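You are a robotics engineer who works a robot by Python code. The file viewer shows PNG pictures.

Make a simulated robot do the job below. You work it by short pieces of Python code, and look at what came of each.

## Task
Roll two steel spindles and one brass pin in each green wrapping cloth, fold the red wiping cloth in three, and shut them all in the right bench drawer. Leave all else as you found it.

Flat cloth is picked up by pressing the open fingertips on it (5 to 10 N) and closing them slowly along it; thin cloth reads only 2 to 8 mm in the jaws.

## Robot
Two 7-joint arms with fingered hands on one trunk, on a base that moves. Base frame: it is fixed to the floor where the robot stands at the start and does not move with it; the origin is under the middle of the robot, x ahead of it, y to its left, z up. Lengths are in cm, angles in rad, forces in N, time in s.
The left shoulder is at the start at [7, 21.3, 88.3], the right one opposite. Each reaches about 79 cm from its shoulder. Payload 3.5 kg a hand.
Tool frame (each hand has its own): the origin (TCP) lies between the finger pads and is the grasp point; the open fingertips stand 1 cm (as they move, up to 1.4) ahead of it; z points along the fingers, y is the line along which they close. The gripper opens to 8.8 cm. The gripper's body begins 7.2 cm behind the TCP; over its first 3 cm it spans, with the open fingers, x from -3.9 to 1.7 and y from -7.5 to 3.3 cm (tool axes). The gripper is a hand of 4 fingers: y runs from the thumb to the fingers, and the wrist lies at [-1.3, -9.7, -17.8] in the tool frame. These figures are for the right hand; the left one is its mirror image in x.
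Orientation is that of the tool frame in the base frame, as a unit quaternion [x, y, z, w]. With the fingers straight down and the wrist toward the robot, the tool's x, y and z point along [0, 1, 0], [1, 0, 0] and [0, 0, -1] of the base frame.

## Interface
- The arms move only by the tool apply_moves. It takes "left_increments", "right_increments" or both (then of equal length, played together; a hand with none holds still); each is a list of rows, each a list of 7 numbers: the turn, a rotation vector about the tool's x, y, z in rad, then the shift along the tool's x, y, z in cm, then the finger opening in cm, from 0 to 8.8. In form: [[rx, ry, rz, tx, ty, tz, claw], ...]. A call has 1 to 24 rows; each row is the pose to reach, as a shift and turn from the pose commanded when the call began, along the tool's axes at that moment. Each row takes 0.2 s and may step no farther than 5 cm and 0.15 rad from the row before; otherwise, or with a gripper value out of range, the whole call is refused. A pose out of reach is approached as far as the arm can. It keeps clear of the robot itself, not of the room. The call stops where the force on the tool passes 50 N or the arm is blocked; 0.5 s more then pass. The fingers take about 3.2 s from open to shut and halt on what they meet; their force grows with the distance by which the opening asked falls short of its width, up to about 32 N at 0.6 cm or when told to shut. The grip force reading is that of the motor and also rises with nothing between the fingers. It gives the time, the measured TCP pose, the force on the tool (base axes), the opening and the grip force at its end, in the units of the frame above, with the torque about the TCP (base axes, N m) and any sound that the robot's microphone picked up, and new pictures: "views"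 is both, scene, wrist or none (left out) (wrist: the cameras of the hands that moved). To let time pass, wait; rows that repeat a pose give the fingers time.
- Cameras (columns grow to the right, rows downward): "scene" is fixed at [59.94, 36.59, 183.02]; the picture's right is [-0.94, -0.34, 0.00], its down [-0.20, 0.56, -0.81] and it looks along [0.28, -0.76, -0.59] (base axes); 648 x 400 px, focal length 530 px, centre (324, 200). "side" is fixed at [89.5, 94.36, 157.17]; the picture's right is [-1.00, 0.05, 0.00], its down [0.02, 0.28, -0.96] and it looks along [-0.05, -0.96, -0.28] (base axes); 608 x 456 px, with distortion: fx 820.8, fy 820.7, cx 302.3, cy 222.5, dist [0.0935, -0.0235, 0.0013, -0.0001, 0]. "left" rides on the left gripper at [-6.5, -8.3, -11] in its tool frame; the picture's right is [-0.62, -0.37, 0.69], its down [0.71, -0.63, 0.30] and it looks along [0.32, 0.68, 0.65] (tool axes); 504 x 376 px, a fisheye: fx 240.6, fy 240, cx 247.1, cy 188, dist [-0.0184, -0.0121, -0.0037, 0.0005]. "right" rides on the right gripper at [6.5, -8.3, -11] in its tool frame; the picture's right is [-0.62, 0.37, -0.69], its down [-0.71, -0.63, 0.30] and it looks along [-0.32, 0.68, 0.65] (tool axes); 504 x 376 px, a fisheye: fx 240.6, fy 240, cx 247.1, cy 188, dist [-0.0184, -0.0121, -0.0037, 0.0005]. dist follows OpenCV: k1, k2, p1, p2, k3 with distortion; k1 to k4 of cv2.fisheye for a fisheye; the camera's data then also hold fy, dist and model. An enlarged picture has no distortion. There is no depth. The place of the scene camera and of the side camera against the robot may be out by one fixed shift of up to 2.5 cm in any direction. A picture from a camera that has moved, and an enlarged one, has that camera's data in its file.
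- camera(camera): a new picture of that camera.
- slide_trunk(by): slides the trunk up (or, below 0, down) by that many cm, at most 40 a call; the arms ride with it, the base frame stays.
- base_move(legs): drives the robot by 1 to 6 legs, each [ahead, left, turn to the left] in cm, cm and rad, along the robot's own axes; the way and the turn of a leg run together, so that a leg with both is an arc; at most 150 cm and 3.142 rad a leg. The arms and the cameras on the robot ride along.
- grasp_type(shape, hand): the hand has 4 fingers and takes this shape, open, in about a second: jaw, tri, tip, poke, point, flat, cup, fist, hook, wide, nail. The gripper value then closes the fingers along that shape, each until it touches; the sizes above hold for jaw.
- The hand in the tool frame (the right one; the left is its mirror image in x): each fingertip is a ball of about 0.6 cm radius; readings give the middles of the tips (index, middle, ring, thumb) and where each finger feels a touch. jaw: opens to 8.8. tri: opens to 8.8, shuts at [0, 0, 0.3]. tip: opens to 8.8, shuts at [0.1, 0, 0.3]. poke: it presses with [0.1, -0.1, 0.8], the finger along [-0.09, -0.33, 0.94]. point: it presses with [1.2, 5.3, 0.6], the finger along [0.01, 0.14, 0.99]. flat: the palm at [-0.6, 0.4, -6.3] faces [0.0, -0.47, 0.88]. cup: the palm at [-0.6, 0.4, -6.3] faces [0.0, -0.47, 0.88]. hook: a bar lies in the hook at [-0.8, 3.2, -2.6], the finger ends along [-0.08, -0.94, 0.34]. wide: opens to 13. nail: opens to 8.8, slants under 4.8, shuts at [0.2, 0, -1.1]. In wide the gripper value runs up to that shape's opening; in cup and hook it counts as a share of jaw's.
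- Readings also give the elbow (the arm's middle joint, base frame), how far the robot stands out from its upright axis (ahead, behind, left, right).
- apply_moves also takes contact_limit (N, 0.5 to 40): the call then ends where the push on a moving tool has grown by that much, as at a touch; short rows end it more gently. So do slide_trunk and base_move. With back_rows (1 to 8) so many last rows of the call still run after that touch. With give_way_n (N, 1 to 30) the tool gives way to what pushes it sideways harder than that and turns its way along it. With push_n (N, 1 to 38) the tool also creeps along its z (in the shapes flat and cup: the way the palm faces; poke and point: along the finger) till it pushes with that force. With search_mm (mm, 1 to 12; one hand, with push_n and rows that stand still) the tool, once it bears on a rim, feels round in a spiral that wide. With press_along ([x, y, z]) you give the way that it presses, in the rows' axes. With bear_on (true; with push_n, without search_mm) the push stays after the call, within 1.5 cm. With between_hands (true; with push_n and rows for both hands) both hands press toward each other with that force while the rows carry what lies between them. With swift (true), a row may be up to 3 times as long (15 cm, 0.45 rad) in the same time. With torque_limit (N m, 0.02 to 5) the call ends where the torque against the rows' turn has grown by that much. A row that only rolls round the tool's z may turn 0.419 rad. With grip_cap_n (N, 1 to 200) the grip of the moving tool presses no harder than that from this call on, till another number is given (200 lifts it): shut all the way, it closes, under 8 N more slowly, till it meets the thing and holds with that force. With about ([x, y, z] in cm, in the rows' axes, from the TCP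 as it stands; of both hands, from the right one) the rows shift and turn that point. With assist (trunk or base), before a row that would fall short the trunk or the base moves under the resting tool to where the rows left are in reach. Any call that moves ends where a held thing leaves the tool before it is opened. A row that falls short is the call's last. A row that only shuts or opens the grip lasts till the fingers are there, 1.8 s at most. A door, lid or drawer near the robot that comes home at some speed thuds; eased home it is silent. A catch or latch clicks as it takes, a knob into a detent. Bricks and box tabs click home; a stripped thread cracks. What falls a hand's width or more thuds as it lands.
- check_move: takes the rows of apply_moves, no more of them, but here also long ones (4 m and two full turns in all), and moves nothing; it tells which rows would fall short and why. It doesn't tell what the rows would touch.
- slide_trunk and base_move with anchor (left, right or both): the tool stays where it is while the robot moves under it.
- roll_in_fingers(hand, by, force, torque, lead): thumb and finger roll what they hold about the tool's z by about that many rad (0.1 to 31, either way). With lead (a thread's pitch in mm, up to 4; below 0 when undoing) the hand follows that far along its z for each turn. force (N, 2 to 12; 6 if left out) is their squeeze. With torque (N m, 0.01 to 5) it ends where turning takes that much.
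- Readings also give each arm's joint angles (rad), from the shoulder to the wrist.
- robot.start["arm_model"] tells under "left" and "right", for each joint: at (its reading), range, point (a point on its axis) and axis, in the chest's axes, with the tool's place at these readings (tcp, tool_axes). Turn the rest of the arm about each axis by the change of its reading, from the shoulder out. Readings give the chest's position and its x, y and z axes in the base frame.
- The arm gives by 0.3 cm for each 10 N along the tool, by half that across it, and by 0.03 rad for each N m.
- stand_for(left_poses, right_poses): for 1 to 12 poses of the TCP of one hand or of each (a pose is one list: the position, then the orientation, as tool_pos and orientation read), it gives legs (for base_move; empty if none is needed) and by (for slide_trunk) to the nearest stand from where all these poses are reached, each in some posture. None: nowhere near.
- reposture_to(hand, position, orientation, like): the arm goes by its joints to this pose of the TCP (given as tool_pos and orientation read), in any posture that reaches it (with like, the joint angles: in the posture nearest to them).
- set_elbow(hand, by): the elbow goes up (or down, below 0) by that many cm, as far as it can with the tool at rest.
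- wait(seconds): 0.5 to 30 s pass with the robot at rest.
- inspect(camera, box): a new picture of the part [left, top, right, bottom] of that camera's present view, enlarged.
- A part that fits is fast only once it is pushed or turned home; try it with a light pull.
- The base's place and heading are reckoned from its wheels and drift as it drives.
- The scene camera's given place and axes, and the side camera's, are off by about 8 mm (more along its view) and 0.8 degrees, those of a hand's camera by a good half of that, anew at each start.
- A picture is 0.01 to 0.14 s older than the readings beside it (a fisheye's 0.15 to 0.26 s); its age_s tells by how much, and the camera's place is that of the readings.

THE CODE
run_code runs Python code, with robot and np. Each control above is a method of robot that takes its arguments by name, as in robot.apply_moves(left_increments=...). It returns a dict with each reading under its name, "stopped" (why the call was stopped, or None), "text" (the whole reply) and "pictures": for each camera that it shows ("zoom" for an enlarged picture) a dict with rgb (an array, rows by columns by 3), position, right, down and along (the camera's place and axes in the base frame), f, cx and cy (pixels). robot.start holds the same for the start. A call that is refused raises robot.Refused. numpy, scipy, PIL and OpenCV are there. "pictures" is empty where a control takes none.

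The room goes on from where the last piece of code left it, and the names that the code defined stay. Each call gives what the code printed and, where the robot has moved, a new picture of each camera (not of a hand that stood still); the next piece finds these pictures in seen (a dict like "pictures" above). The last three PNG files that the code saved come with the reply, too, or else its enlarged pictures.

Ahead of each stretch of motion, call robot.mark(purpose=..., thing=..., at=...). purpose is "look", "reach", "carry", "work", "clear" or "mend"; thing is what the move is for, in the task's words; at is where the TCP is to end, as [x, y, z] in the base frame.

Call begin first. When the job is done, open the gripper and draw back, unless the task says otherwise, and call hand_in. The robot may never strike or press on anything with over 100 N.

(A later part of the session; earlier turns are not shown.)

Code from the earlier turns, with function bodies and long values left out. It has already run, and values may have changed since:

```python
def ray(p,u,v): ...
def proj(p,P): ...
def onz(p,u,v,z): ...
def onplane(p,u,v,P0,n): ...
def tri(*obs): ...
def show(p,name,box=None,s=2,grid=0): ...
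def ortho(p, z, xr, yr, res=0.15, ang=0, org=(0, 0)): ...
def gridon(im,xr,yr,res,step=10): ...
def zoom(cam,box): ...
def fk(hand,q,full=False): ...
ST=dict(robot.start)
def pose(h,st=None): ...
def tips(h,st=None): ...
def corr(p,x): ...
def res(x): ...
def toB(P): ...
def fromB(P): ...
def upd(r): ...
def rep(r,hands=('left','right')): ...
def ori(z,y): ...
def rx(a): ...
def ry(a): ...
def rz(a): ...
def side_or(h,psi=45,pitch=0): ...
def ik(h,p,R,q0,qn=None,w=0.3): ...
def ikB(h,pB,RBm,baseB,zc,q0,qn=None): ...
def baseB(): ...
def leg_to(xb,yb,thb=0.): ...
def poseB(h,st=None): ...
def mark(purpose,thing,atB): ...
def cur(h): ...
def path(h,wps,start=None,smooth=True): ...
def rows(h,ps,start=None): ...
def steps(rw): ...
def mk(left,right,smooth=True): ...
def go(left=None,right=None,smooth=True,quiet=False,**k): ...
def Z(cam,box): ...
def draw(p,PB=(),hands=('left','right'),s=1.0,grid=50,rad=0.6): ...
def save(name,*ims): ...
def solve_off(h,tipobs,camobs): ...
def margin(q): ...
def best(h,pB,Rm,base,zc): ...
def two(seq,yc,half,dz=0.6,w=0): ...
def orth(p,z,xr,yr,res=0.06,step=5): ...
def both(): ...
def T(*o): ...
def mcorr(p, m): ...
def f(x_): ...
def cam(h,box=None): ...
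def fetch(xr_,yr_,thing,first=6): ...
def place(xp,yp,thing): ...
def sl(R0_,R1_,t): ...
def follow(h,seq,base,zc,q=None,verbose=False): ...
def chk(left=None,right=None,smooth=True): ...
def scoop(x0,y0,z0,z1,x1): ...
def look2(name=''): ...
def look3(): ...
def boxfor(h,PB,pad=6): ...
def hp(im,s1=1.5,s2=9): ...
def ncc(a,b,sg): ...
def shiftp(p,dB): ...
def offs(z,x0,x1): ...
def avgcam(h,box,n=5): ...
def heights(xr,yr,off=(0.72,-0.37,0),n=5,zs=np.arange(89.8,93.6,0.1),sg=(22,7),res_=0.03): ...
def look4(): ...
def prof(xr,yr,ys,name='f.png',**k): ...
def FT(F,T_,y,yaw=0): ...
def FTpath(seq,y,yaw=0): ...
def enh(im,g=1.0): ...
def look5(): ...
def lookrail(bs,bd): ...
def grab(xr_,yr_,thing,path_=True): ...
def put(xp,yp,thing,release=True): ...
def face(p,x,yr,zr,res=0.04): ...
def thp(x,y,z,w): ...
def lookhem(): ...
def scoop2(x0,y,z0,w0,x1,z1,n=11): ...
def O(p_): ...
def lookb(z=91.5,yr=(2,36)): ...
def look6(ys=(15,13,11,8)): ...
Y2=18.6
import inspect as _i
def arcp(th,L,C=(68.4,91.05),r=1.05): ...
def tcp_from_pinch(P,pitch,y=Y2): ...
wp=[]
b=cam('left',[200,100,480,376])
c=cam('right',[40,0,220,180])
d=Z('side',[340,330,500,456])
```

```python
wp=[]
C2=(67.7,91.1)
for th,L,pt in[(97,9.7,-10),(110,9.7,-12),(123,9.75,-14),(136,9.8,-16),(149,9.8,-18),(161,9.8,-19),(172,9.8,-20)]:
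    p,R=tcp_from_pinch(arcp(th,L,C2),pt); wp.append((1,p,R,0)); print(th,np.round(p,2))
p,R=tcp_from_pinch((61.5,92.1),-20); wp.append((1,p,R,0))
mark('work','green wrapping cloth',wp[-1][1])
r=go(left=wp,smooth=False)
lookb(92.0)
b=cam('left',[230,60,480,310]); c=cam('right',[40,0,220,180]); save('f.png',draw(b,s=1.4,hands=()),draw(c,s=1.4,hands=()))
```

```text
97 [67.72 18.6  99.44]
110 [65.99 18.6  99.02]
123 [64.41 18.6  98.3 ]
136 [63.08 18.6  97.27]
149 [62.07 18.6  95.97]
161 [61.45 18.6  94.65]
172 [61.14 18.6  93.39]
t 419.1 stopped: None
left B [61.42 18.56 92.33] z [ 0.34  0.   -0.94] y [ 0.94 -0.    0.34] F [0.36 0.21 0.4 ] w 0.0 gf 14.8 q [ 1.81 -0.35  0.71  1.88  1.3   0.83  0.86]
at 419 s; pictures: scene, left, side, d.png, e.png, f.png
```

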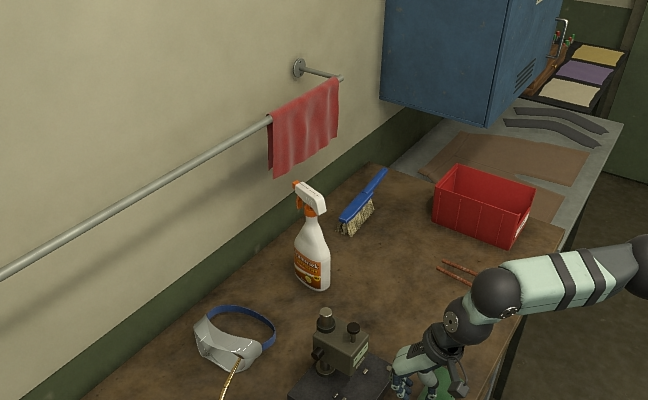

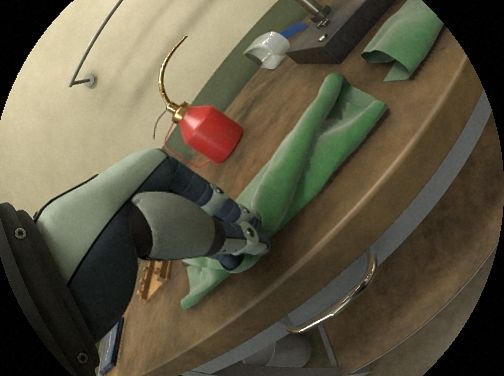

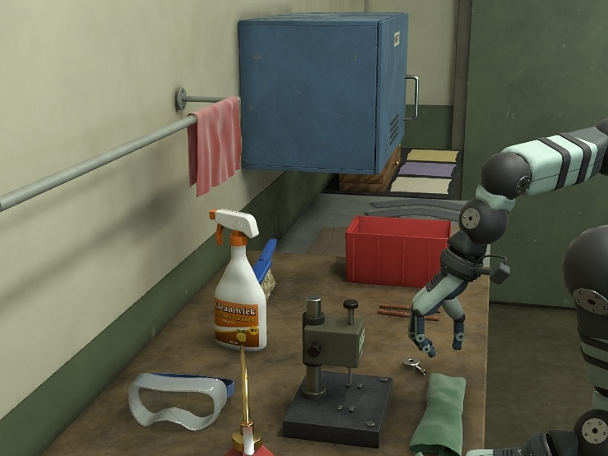

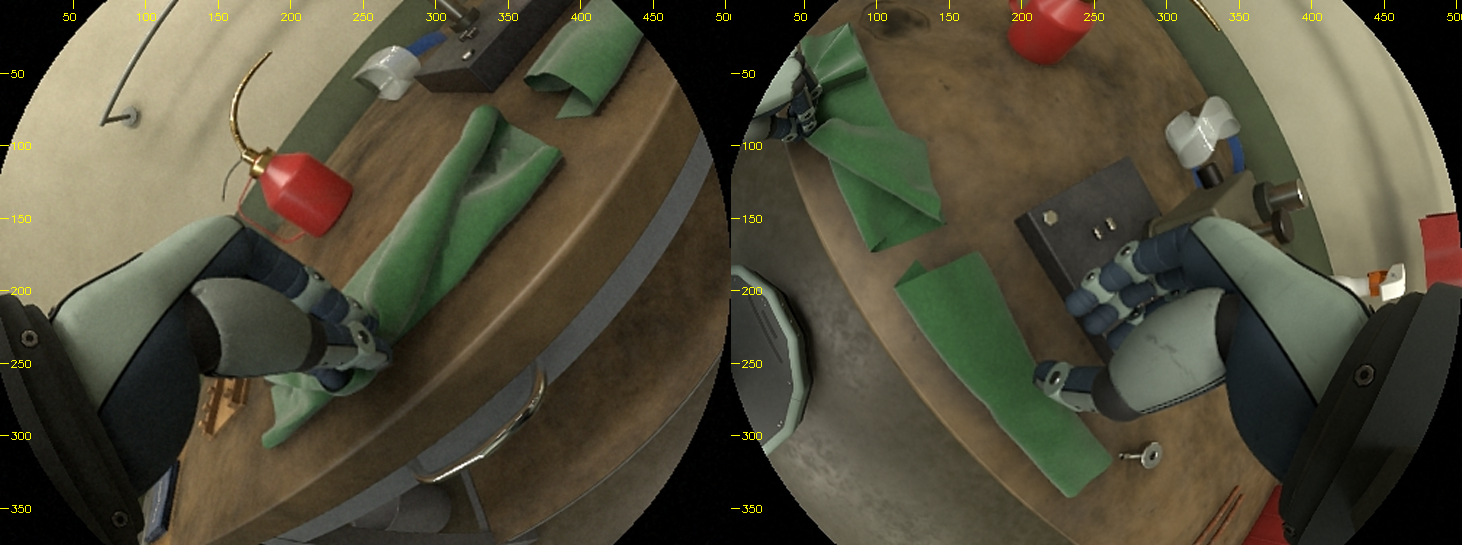

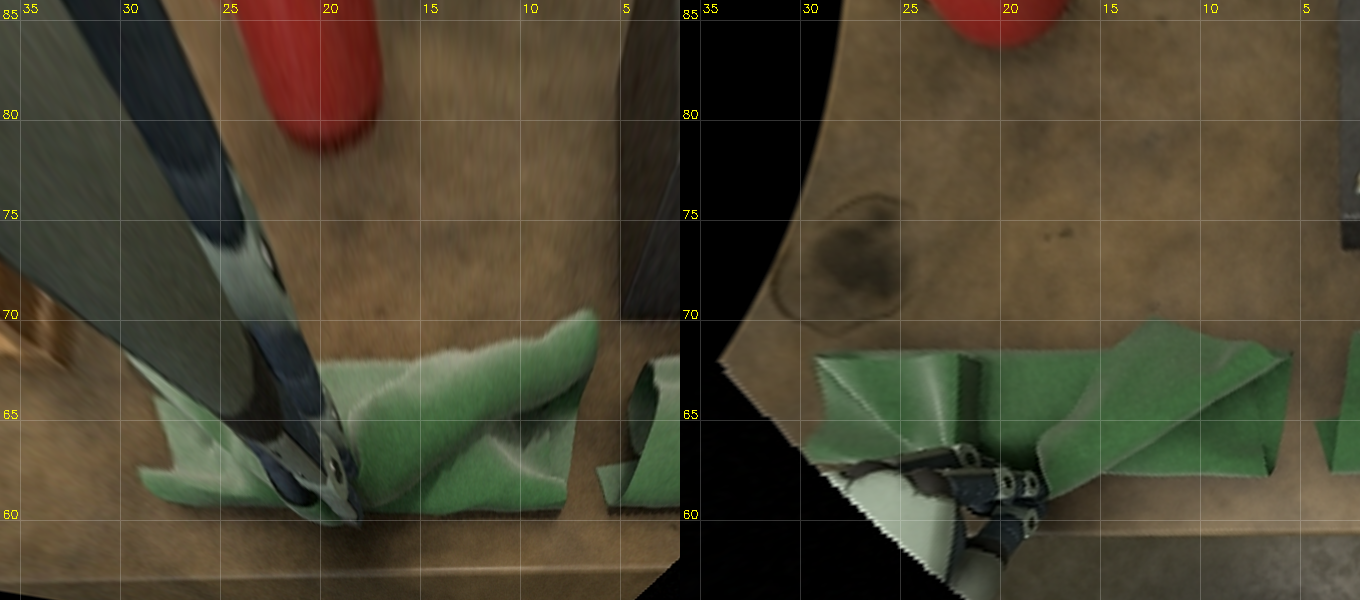

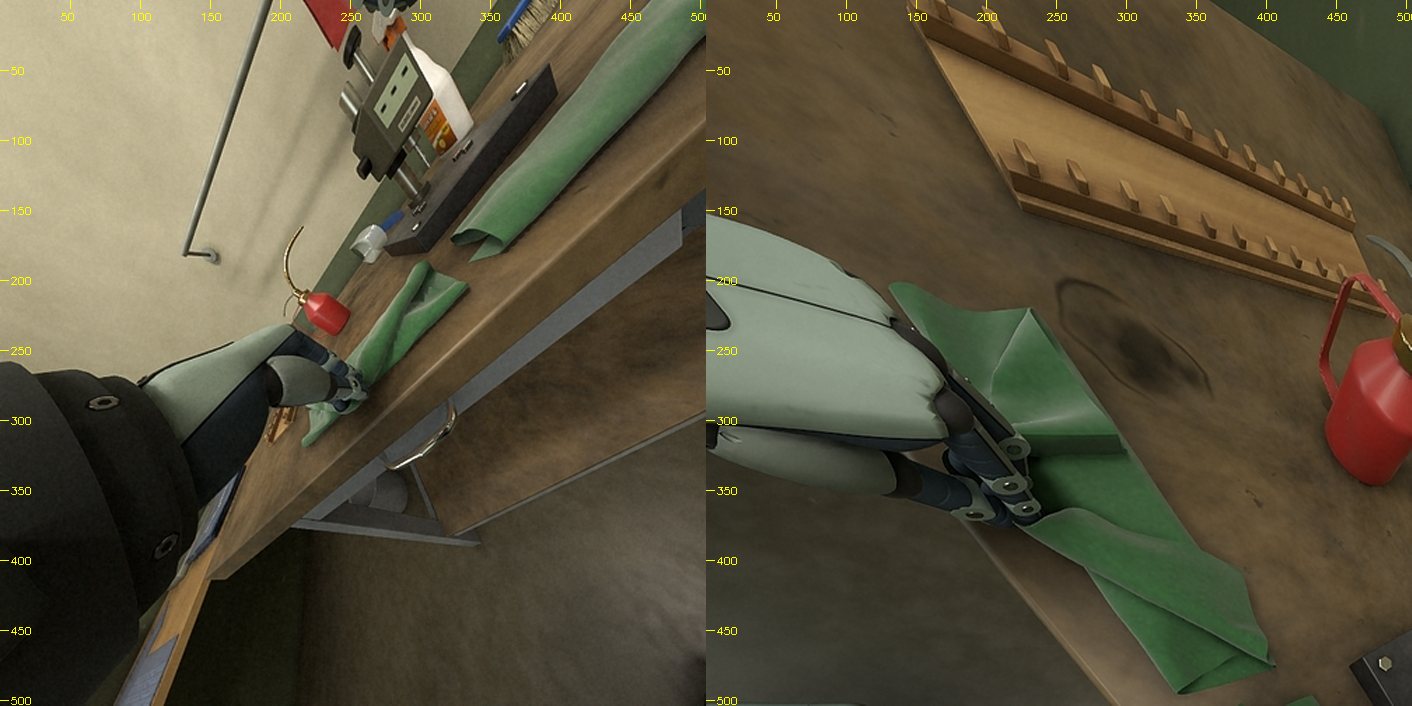

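```python
p0,R0,_=cur('left'); yv=R0[:,1]
wp=[(1,p0-yv*w/2*0.9,R0,w) for w in (0.6,1.2,1.8,2.4)]
wp+=[(2,p0-yv*1.2+np.array([-0.3,0,3.2]),O(-17),2.8),(5,(68.0,15.0,100.0),O(0),3.4)]
mark('clear','green wrapping cloth',wp[-1][1])
r=go(left=wp,smooth=False)
lookb(92.0)
b=cam('left',[200,130,420,350]); c=cam('right',[30,0,200,190]); save('f.png',draw(b,s=1.4,hands=()),draw(c,s=1.4,hands=()))
```

```text
t 421.7 stopped: None
left B [ 67.92  14.97 100.09] z [-0.   -0.01 -1.  ] y [ 1. -0. -0.] F [0.29 0.08 0.3 ] w 3.37 gf 0.1 q [ 2.02 -0.12  0.92  1.57  0.94  0.2   0.12]
at 422 s; pictures: scene, left, side, d.png, e.png, f.png
```

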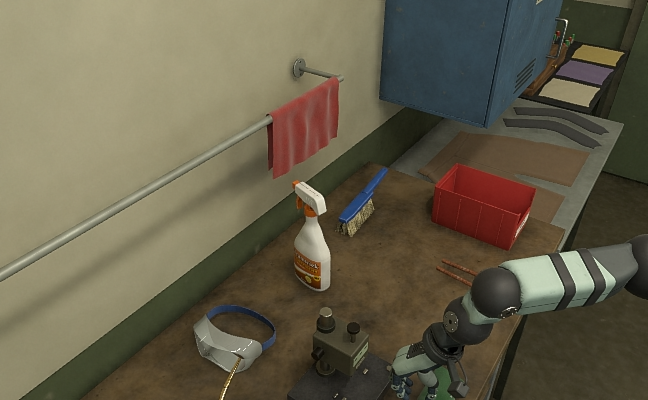

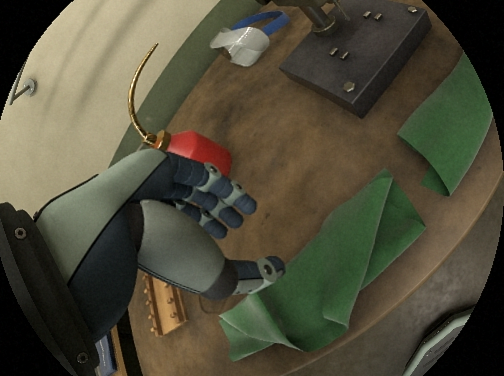

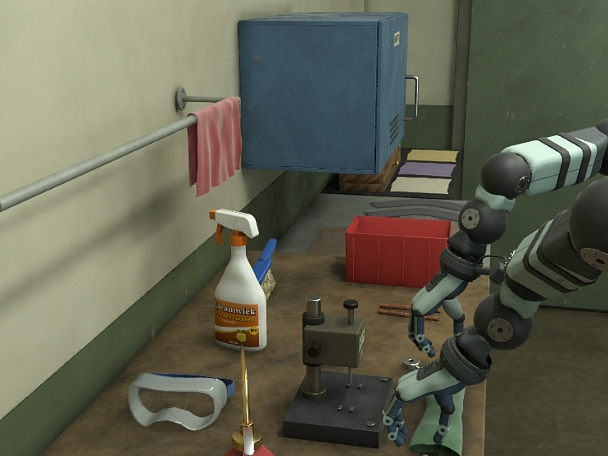

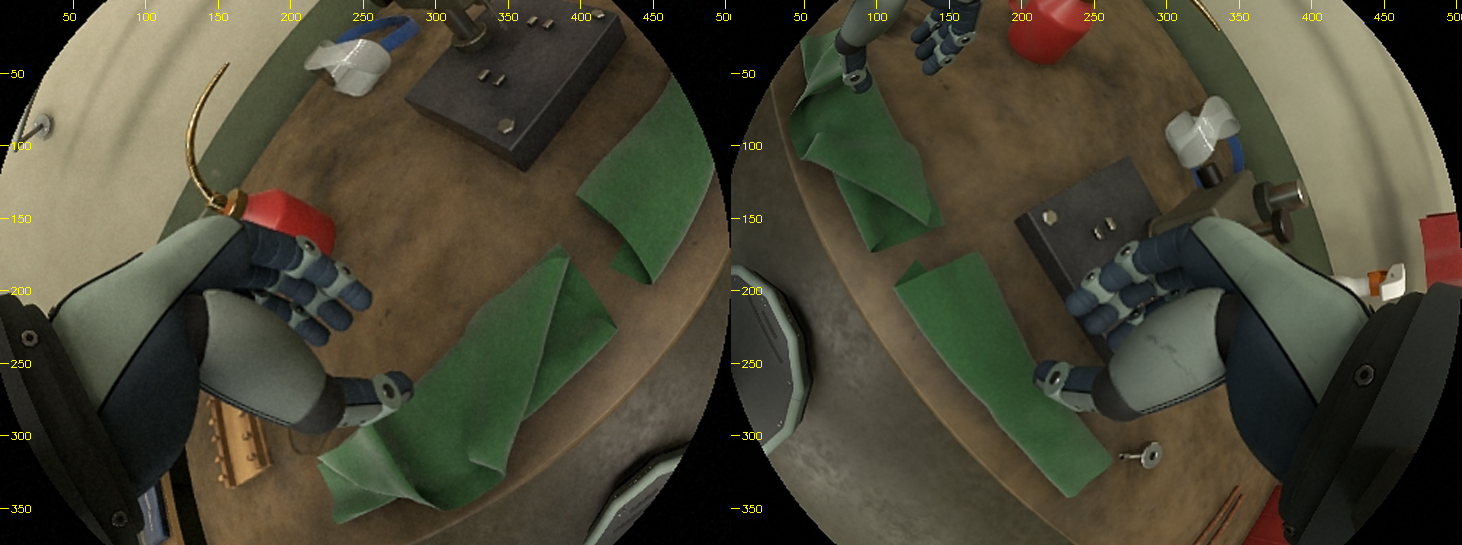

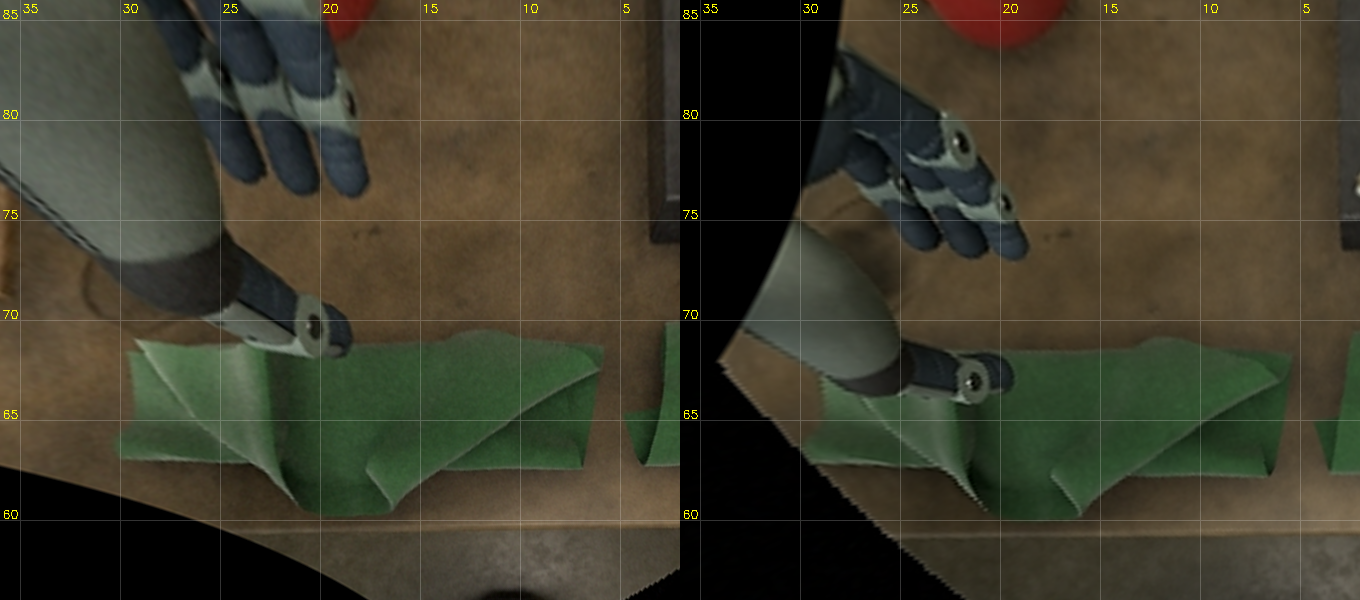

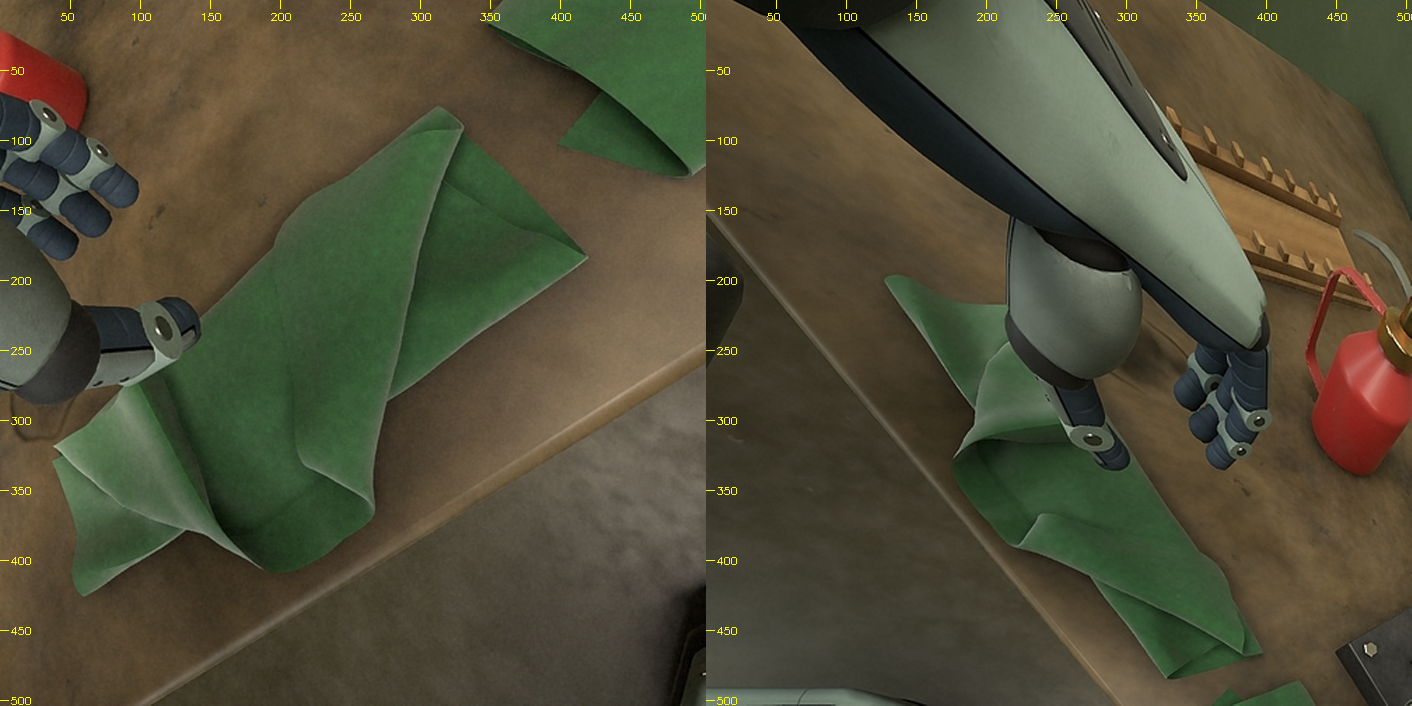

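```python
import PIL.ImageOps
def ac(im,lo=0.5,hi=99.7):
    a=im.astype(float); l,h=np.percentile(a,lo),np.percentile(a,hi); return np.clip((a-l)/(h-l)*255,0,255).astype(np.uint8)
bR=cam('left',[295,180,405,300]); cR=cam('right',[70,75,165,170])
bL=cam('left',[210,265,320,365]); cL=cam('right',[35,25,125,125])
save('d.png',ac(draw(bR,s=1.45,hands=())),ac(draw(cR,s=1.45,hands=())))
save('e.png',ac(draw(bL,s=1.45,hands=())),ac(draw(cL,s=1.45,hands=())))
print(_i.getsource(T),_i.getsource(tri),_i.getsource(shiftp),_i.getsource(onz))
```

```text
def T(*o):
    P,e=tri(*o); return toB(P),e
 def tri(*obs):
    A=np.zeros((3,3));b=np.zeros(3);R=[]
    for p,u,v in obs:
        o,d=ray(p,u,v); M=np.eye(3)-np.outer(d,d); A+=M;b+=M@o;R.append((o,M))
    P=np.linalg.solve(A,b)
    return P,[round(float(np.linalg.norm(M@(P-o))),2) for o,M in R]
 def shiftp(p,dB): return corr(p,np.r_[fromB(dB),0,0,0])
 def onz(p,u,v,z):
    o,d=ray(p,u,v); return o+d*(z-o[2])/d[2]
at 422 s; pictures: d.png, e.png
```

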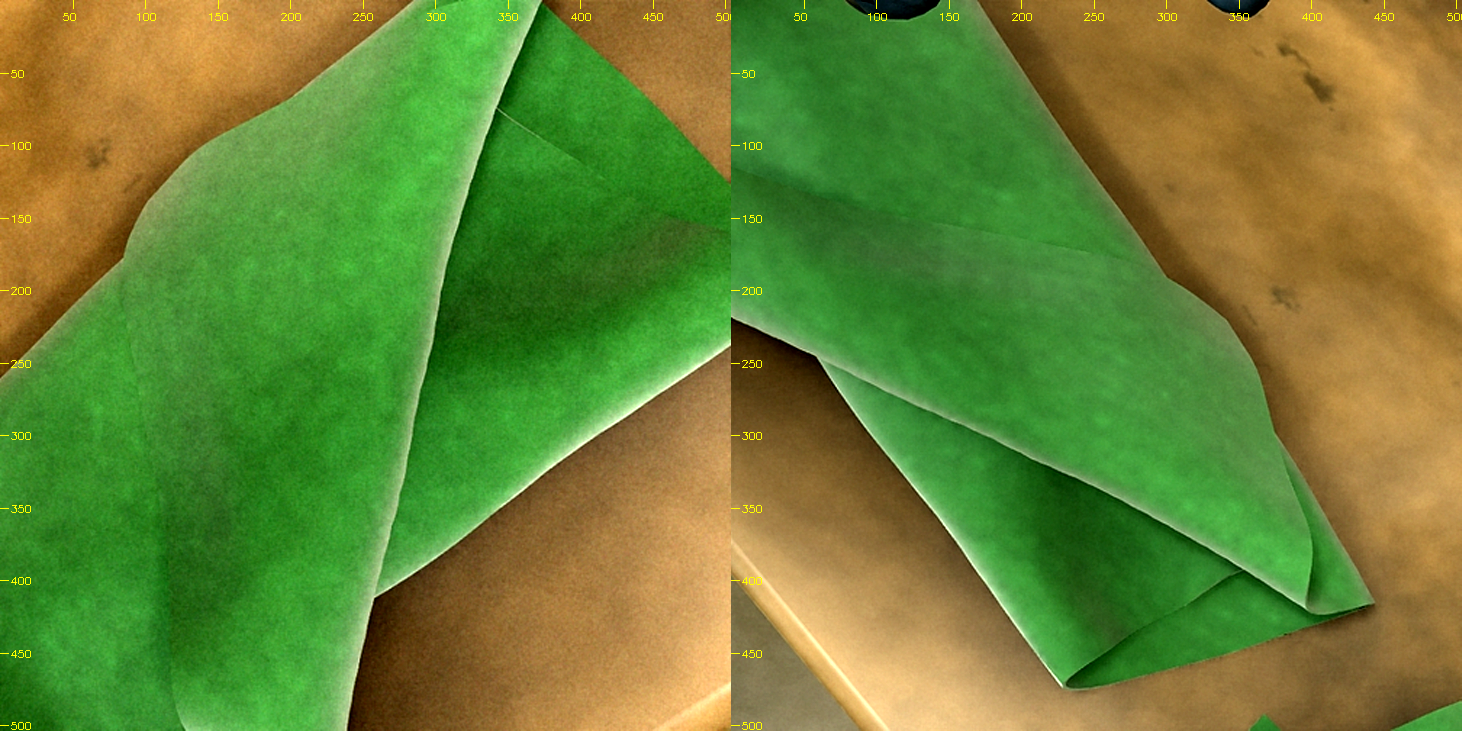

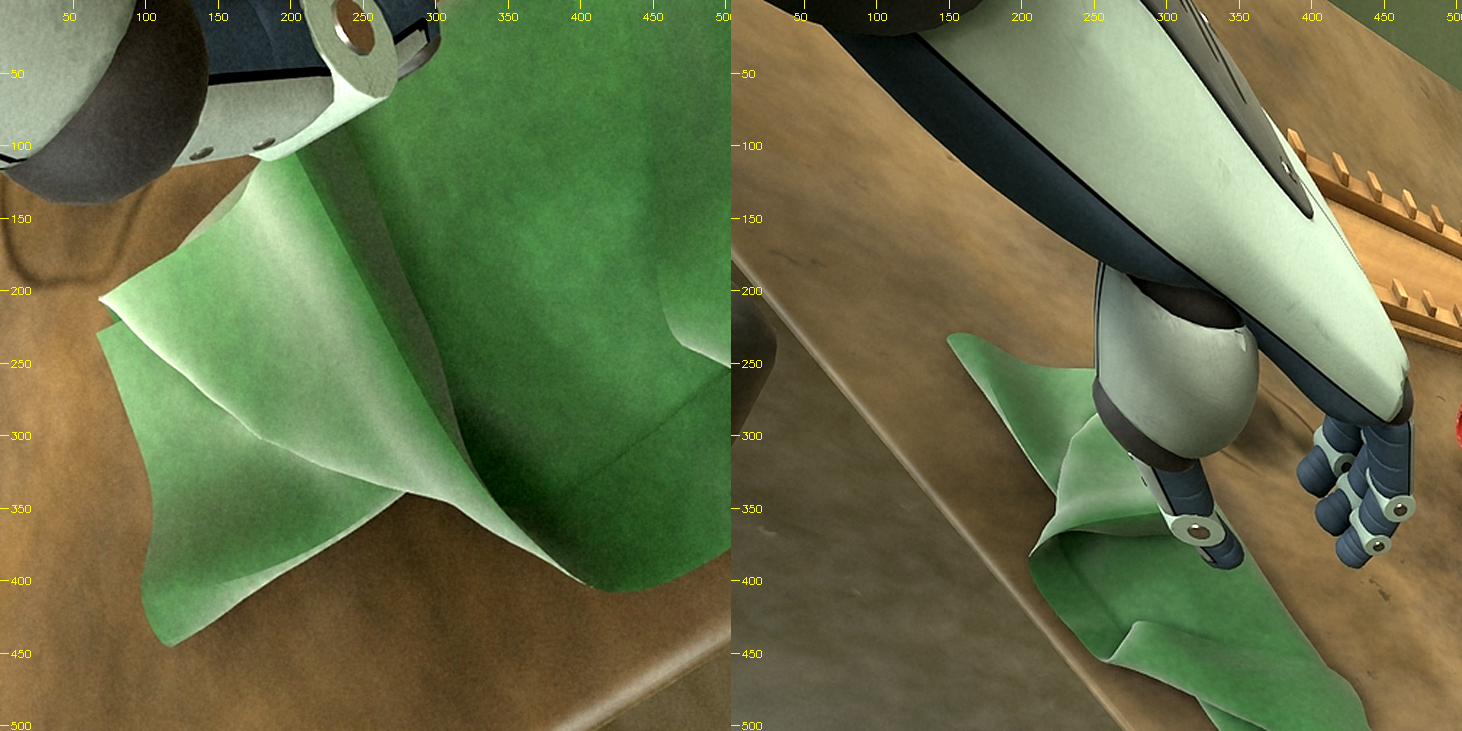

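```python
RY=lambda a,p=0: rz(a)@O(p)
wp=[(8,(66.6,21.2,97.6),RY(-58),3.1),(4,(66.4,22.1,95.6),RY(-82),3.0)]
chk(left=wp)
mark('reach','green wrapping cloth',wp[-1][1])
r=go(left=wp)
print([np.round(toB(t),2) for t in tips('left')])
b=cam('left',[190,170,360,340]); c=cam('right',[30,20,150,140]); save('d.png',ac(draw(b,s=1.4,hands=())),ac(draw(c,s=1.4,hands=())))
save('e.png',orth(cam('left'),92.3,(56,76),(10,36),0.04),orth(shiftp(cam('right'),(-0.72,0.37,-0.3)),92.3,(56,76),(10,36),0.04))
```

```text
{'left_increments': (12, (1.15, 0.126))} ['every row is in reach']
t 424.5 stopped: None
left B [66.5  22.21 95.59] z [ 0. -0. -1.] y [ 0.14 -0.99  0.  ] F [0.51 0.04 0.  ] w 3.09 gf 0.0 q [ 1.92  0.27  0.59  1.51  0.   -0.42 -1.49]
[array([66.29, 20.1 , 95.32]), array([67.72, 20.32, 95.22]), array([69.02, 20.32, 95.61]), array([66.27, 24.4 , 95.45])]
at 424 s; pictures: scene, left, side, d.png, e.png
```

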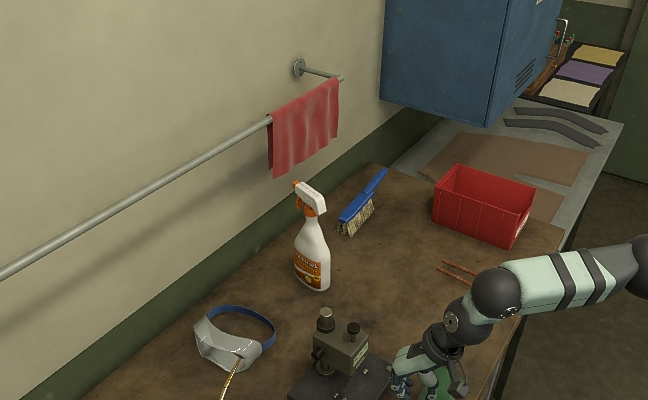

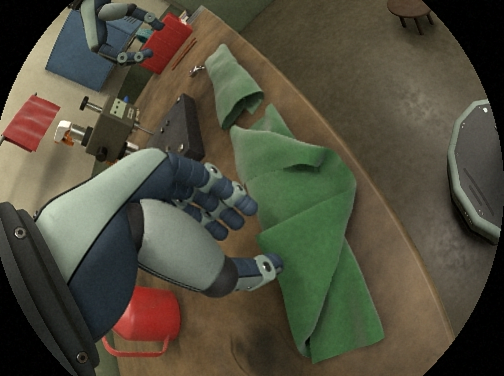

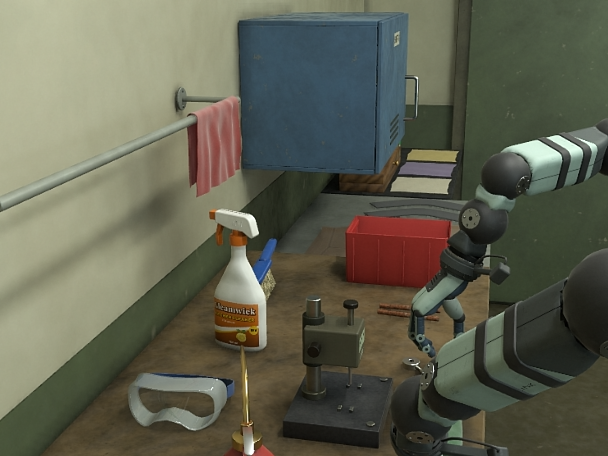

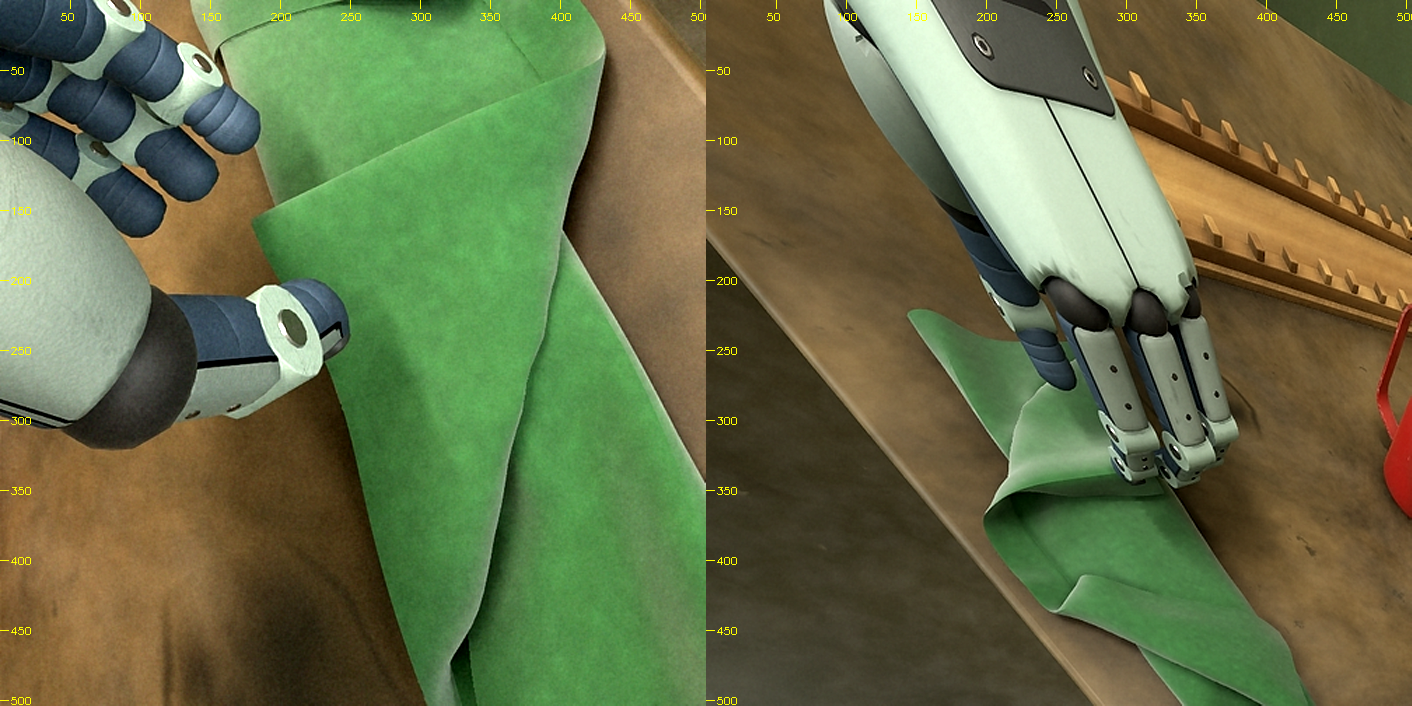

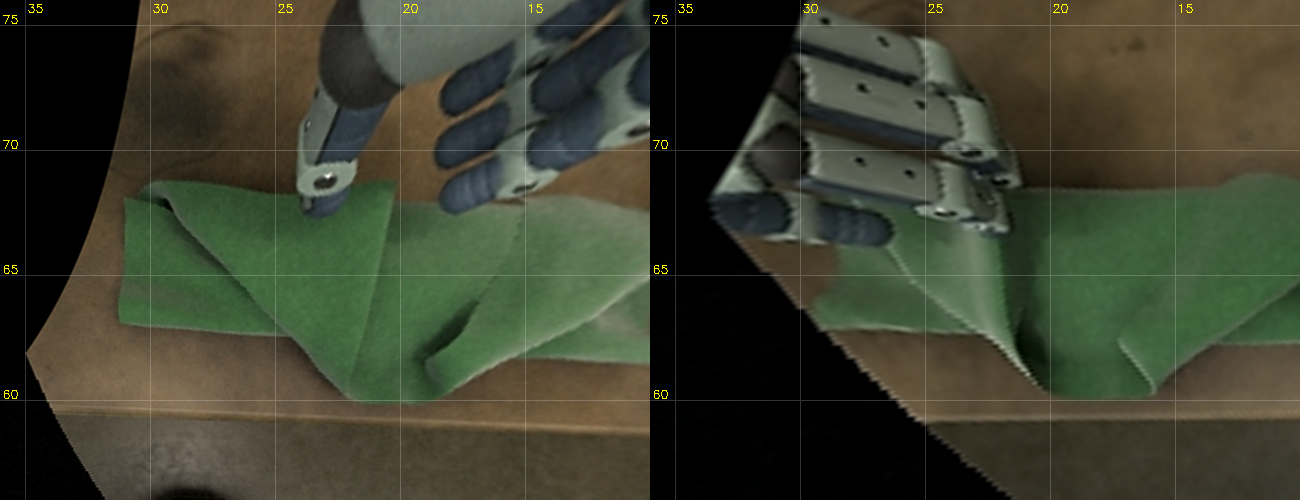

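```python
R_=RY(-82)
mark('reach','green wrapping cloth',(66.4,21.9,93.15))
wp=[(3,(66.4,21.9,93.15),R_,3.0),(5,(66.4,21.9,93.2),R_,0),(2,None,None,0)]
r=go(left=wp,smooth=False,grip_cap_n=15)
print([np.round(toB(t),2) for t in tips('left')])
b=cam('left',[190,170,360,340]); c=cam('right',[30,20,150,140]); save('d.png',ac(draw(b,s=1.4,hands=())),ac(draw(c,s=1.4,hands=())))
save('e.png',orth(cam('left'),92.3,(56,76),(10,36),0.04),orth(shiftp(cam('right'),(-0.72,0.37,-0.3)),92.3,(56,76),(10,36),0.04))
```

```text
t 429.1 stopped: None
left B [66.42 21.89 93.15] z [ 0. -0. -1.] y [ 0.14 -0.99  0.  ] F [0.52 0.36 0.6 ] w 0.0 gf 14.8 q [ 1.86  0.25  0.58  1.47 -0.02 -0.39 -1.5 ]
[array([65.64, 21.77, 92.95]), array([67.54, 22.1 , 92.7 ]), array([68.69, 22.39, 93.14]), array([66.37, 22.59, 92.87])]
at 429 s; pictures: scene, left, side, d.png, e.png
```

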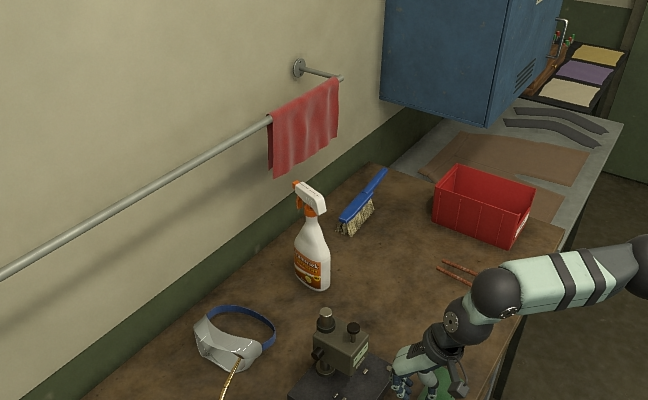

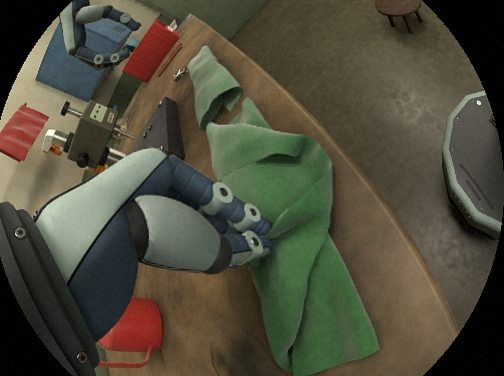

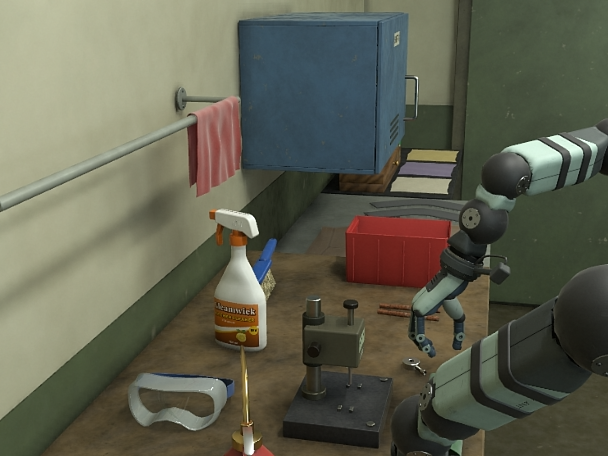

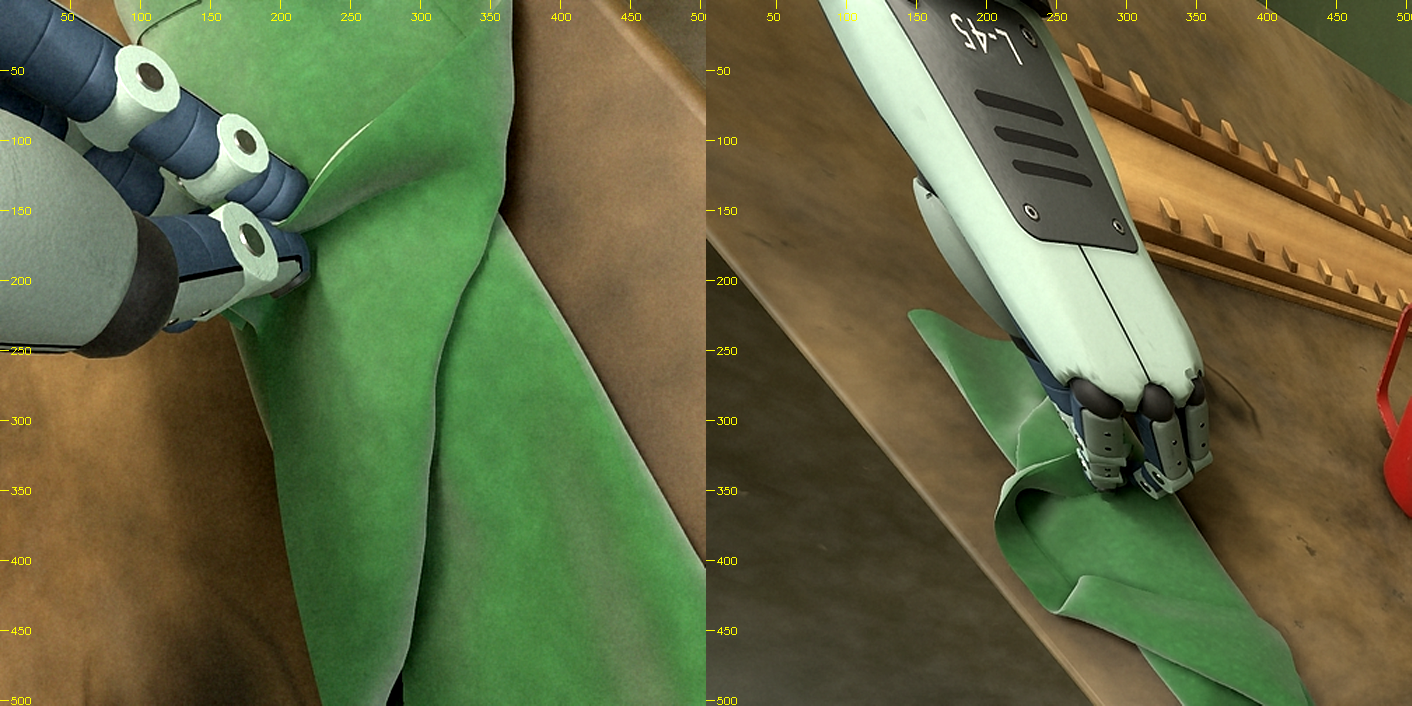

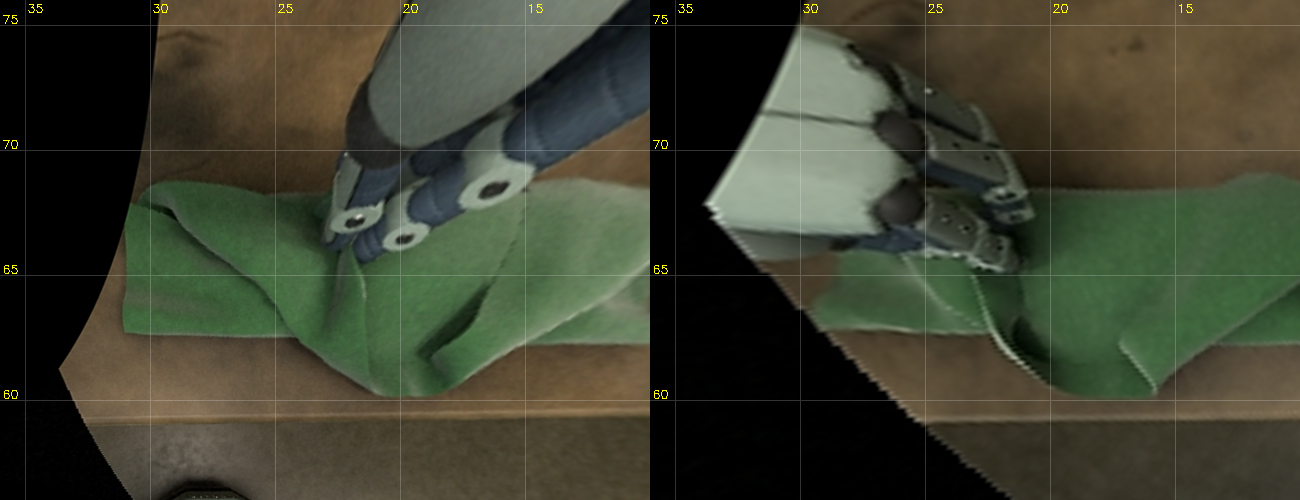

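```python
Hc=np.array([63.85,24.4,92.6]); u=np.array([-0.71,0.70,0]); wp=[]
for k,(a,rr,yw) in enumerate([(35,3.6,-78),(60,3.6,-72),(85,3.7,-66),(110,3.8,-60),(135,3.9,-54),(160,4.1,-49),(183,4.2,-45)]):
    t=np.radians(a); p=Hc-u*rr*np.cos(t)+np.array([0,0,rr*np.sin(t)]); wp.append((1,p,RY(yw),0)); print(np.round(p,2))
mark('work','green wrapping cloth',wp[-1][1])
r=go(left=wp,smooth=False)
b=cam('left',[190,100,420,340]); c=cam('right',[30,20,150,140]); save('d.png',ac(draw(b,s=1.4,hands=())),ac(draw(c,s=1.4,hands=())))
save('e.png',orth(cam('left'),92.0,(56,76),(10,36),0.04),orth(shiftp(cam('right'),(-0.72,0.37,-0.3)),92.0,(56,76),(10,36),0.04))
```

```text
[65.94 22.34 94.66]
[65.13 23.14 95.72]
[64.08 24.17 96.29]
[62.93 25.31 96.17]
[61.89 26.33 95.36]
[61.11 27.1  94.  ]
[60.87 27.34 92.38]
t 430.9 stopped: None
left B [60.8  27.32 92.39] z [-0.    0.01 -1.  ] y [ 0.71 -0.71 -0.01] F [0.9  0.47 0.5 ] w 0.0 gf 14.9 q [ 1.96  0.47  0.57  2.    0.14  0.31 -1.08]
at 431 s; pictures: scene, left, side, d.png, e.png
```

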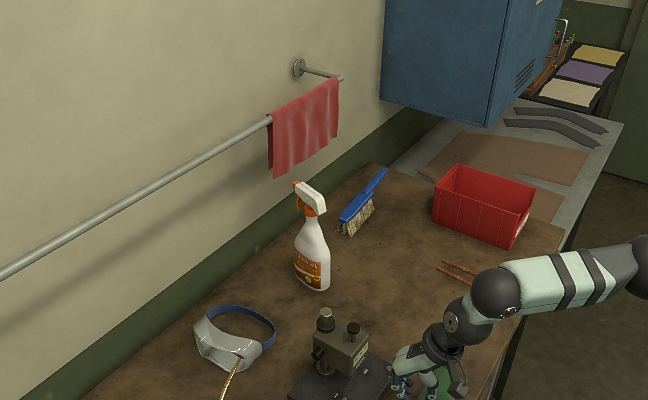

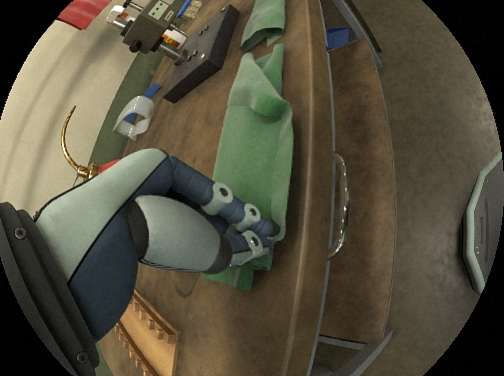

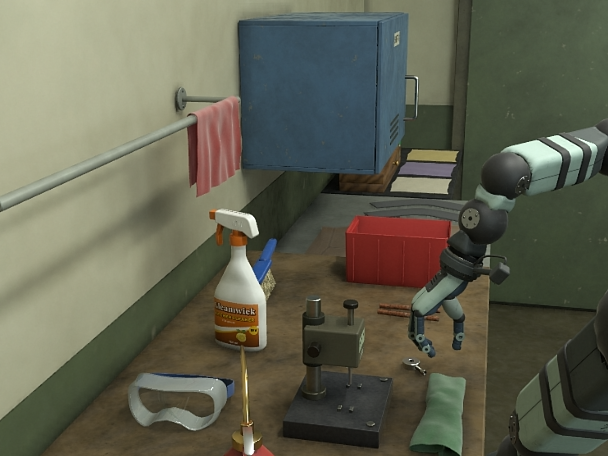

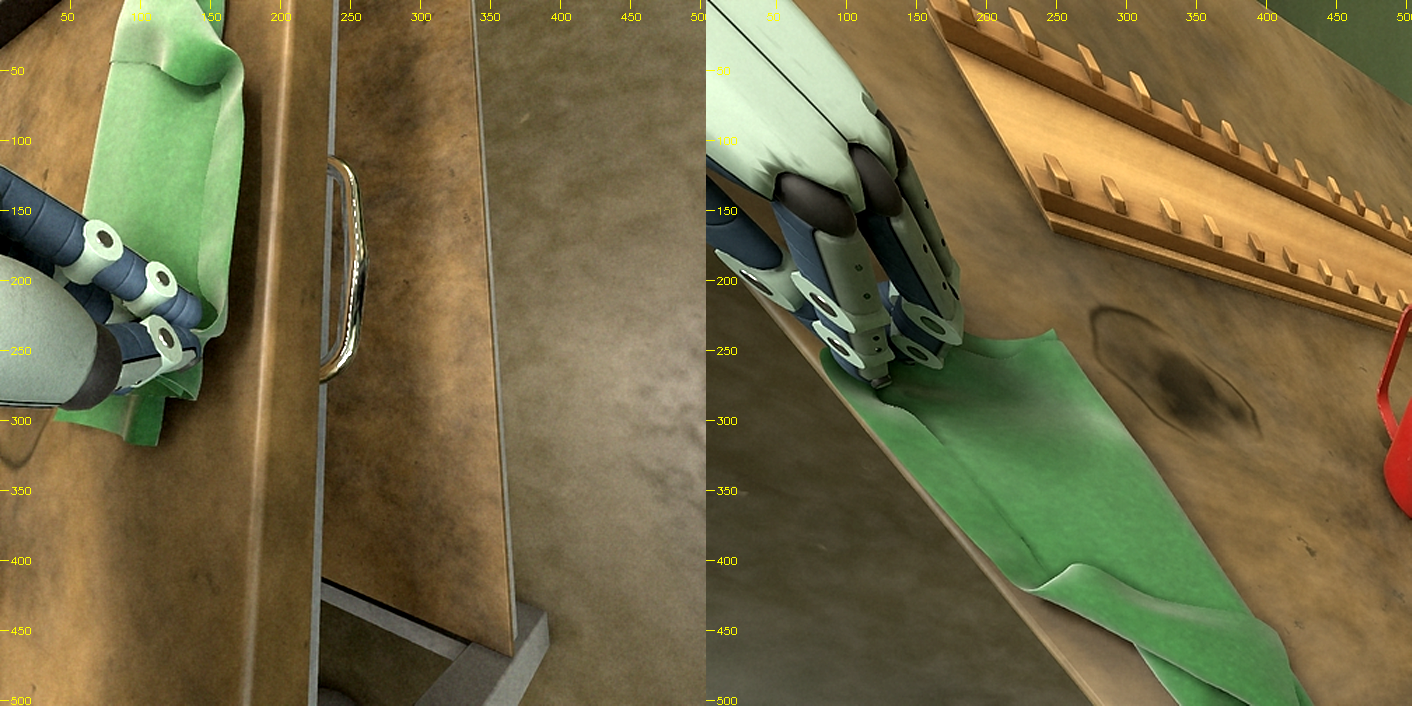

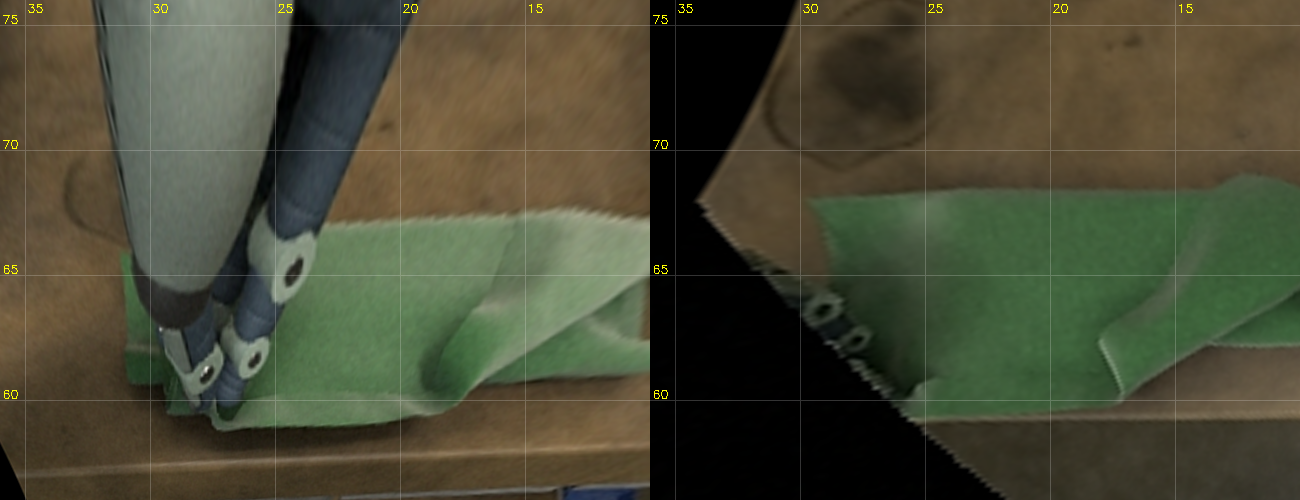

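```python
oR=np.array([0.7,-0.37,0.5])
p0,R0,_=cur('left'); yv=R0[:,1]
wl=[(1,p0-yv*w/2*0.7,R0,w) for w in (0.6,1.2,1.8,2.4)]
wl+=[(2,p0-yv*0.9+np.array([0,0,3.0]),R0,2.8),(8,(64.0,31.0,100.0),RY(-35,-5),3.4)]
H=np.array([66.8,15.0,0]); n_=np.array([0.5,0.866,0])
pr=H-0.55*n_+oR+np.array([0,0,95.3])
wr=[(3,(67.0,-1.5,104.3),RY(20,11),2.6),(8,(67.0,12.5,98.3),RY(55,1),2.6),(3,pr,RY(60),2.6)]
chk(left=wl,right=wr)
mark('reach','green wrapping cloth',pr)
r=go(left=wl,right=wr)
print([np.round(toB(t)-oR,2) for t in tips('right')])
b=cam('left'); c=cam('right'); save('d.png',ac(draw(b,s=1.4,hands=())),ac(draw(c,s=1.4,hands=())))
save('e.png',orth(b,92.1,(56,76),(3,33),0.045),orth(shiftp(c,-oR),92.1,(56,76),(3,33),0.045))
```

```text
{'left_increments': (14, (1.73, 0.025)), 'right_increments': (14, (2.34, 0.079))} ['every row is in reach']
t 434.9 stopped: None
left B [ 64.08  30.94 100.02] z [ 0.07 -0.05 -1.  ] y [ 0.82 -0.57  0.09] F [0.71 0.42 0.1 ] w 3.26 gf 0.0 q [ 2.17  0.61  0.57  2.07  0.23  0.29 -0.96]
right B [67.2  14.21 95.82] z [-0. -0. -1.] y [ 0.5   0.87 -0.  ] F [ 0.13 -0.8  -1.1 ] w 2.55 gf 0.0 q [ 1.68  0.54  1.17  1.63  0.57 -0.02 -1.5 ]
[array([67.01, 16.46, 94.87]), array([68.17, 15.8 , 95.01]), array([69.44, 15.09, 95.33]), array([65.47, 12.87, 95.06])]
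at 435 s; pictures: scene, right, left, side, d.png, e.png
```

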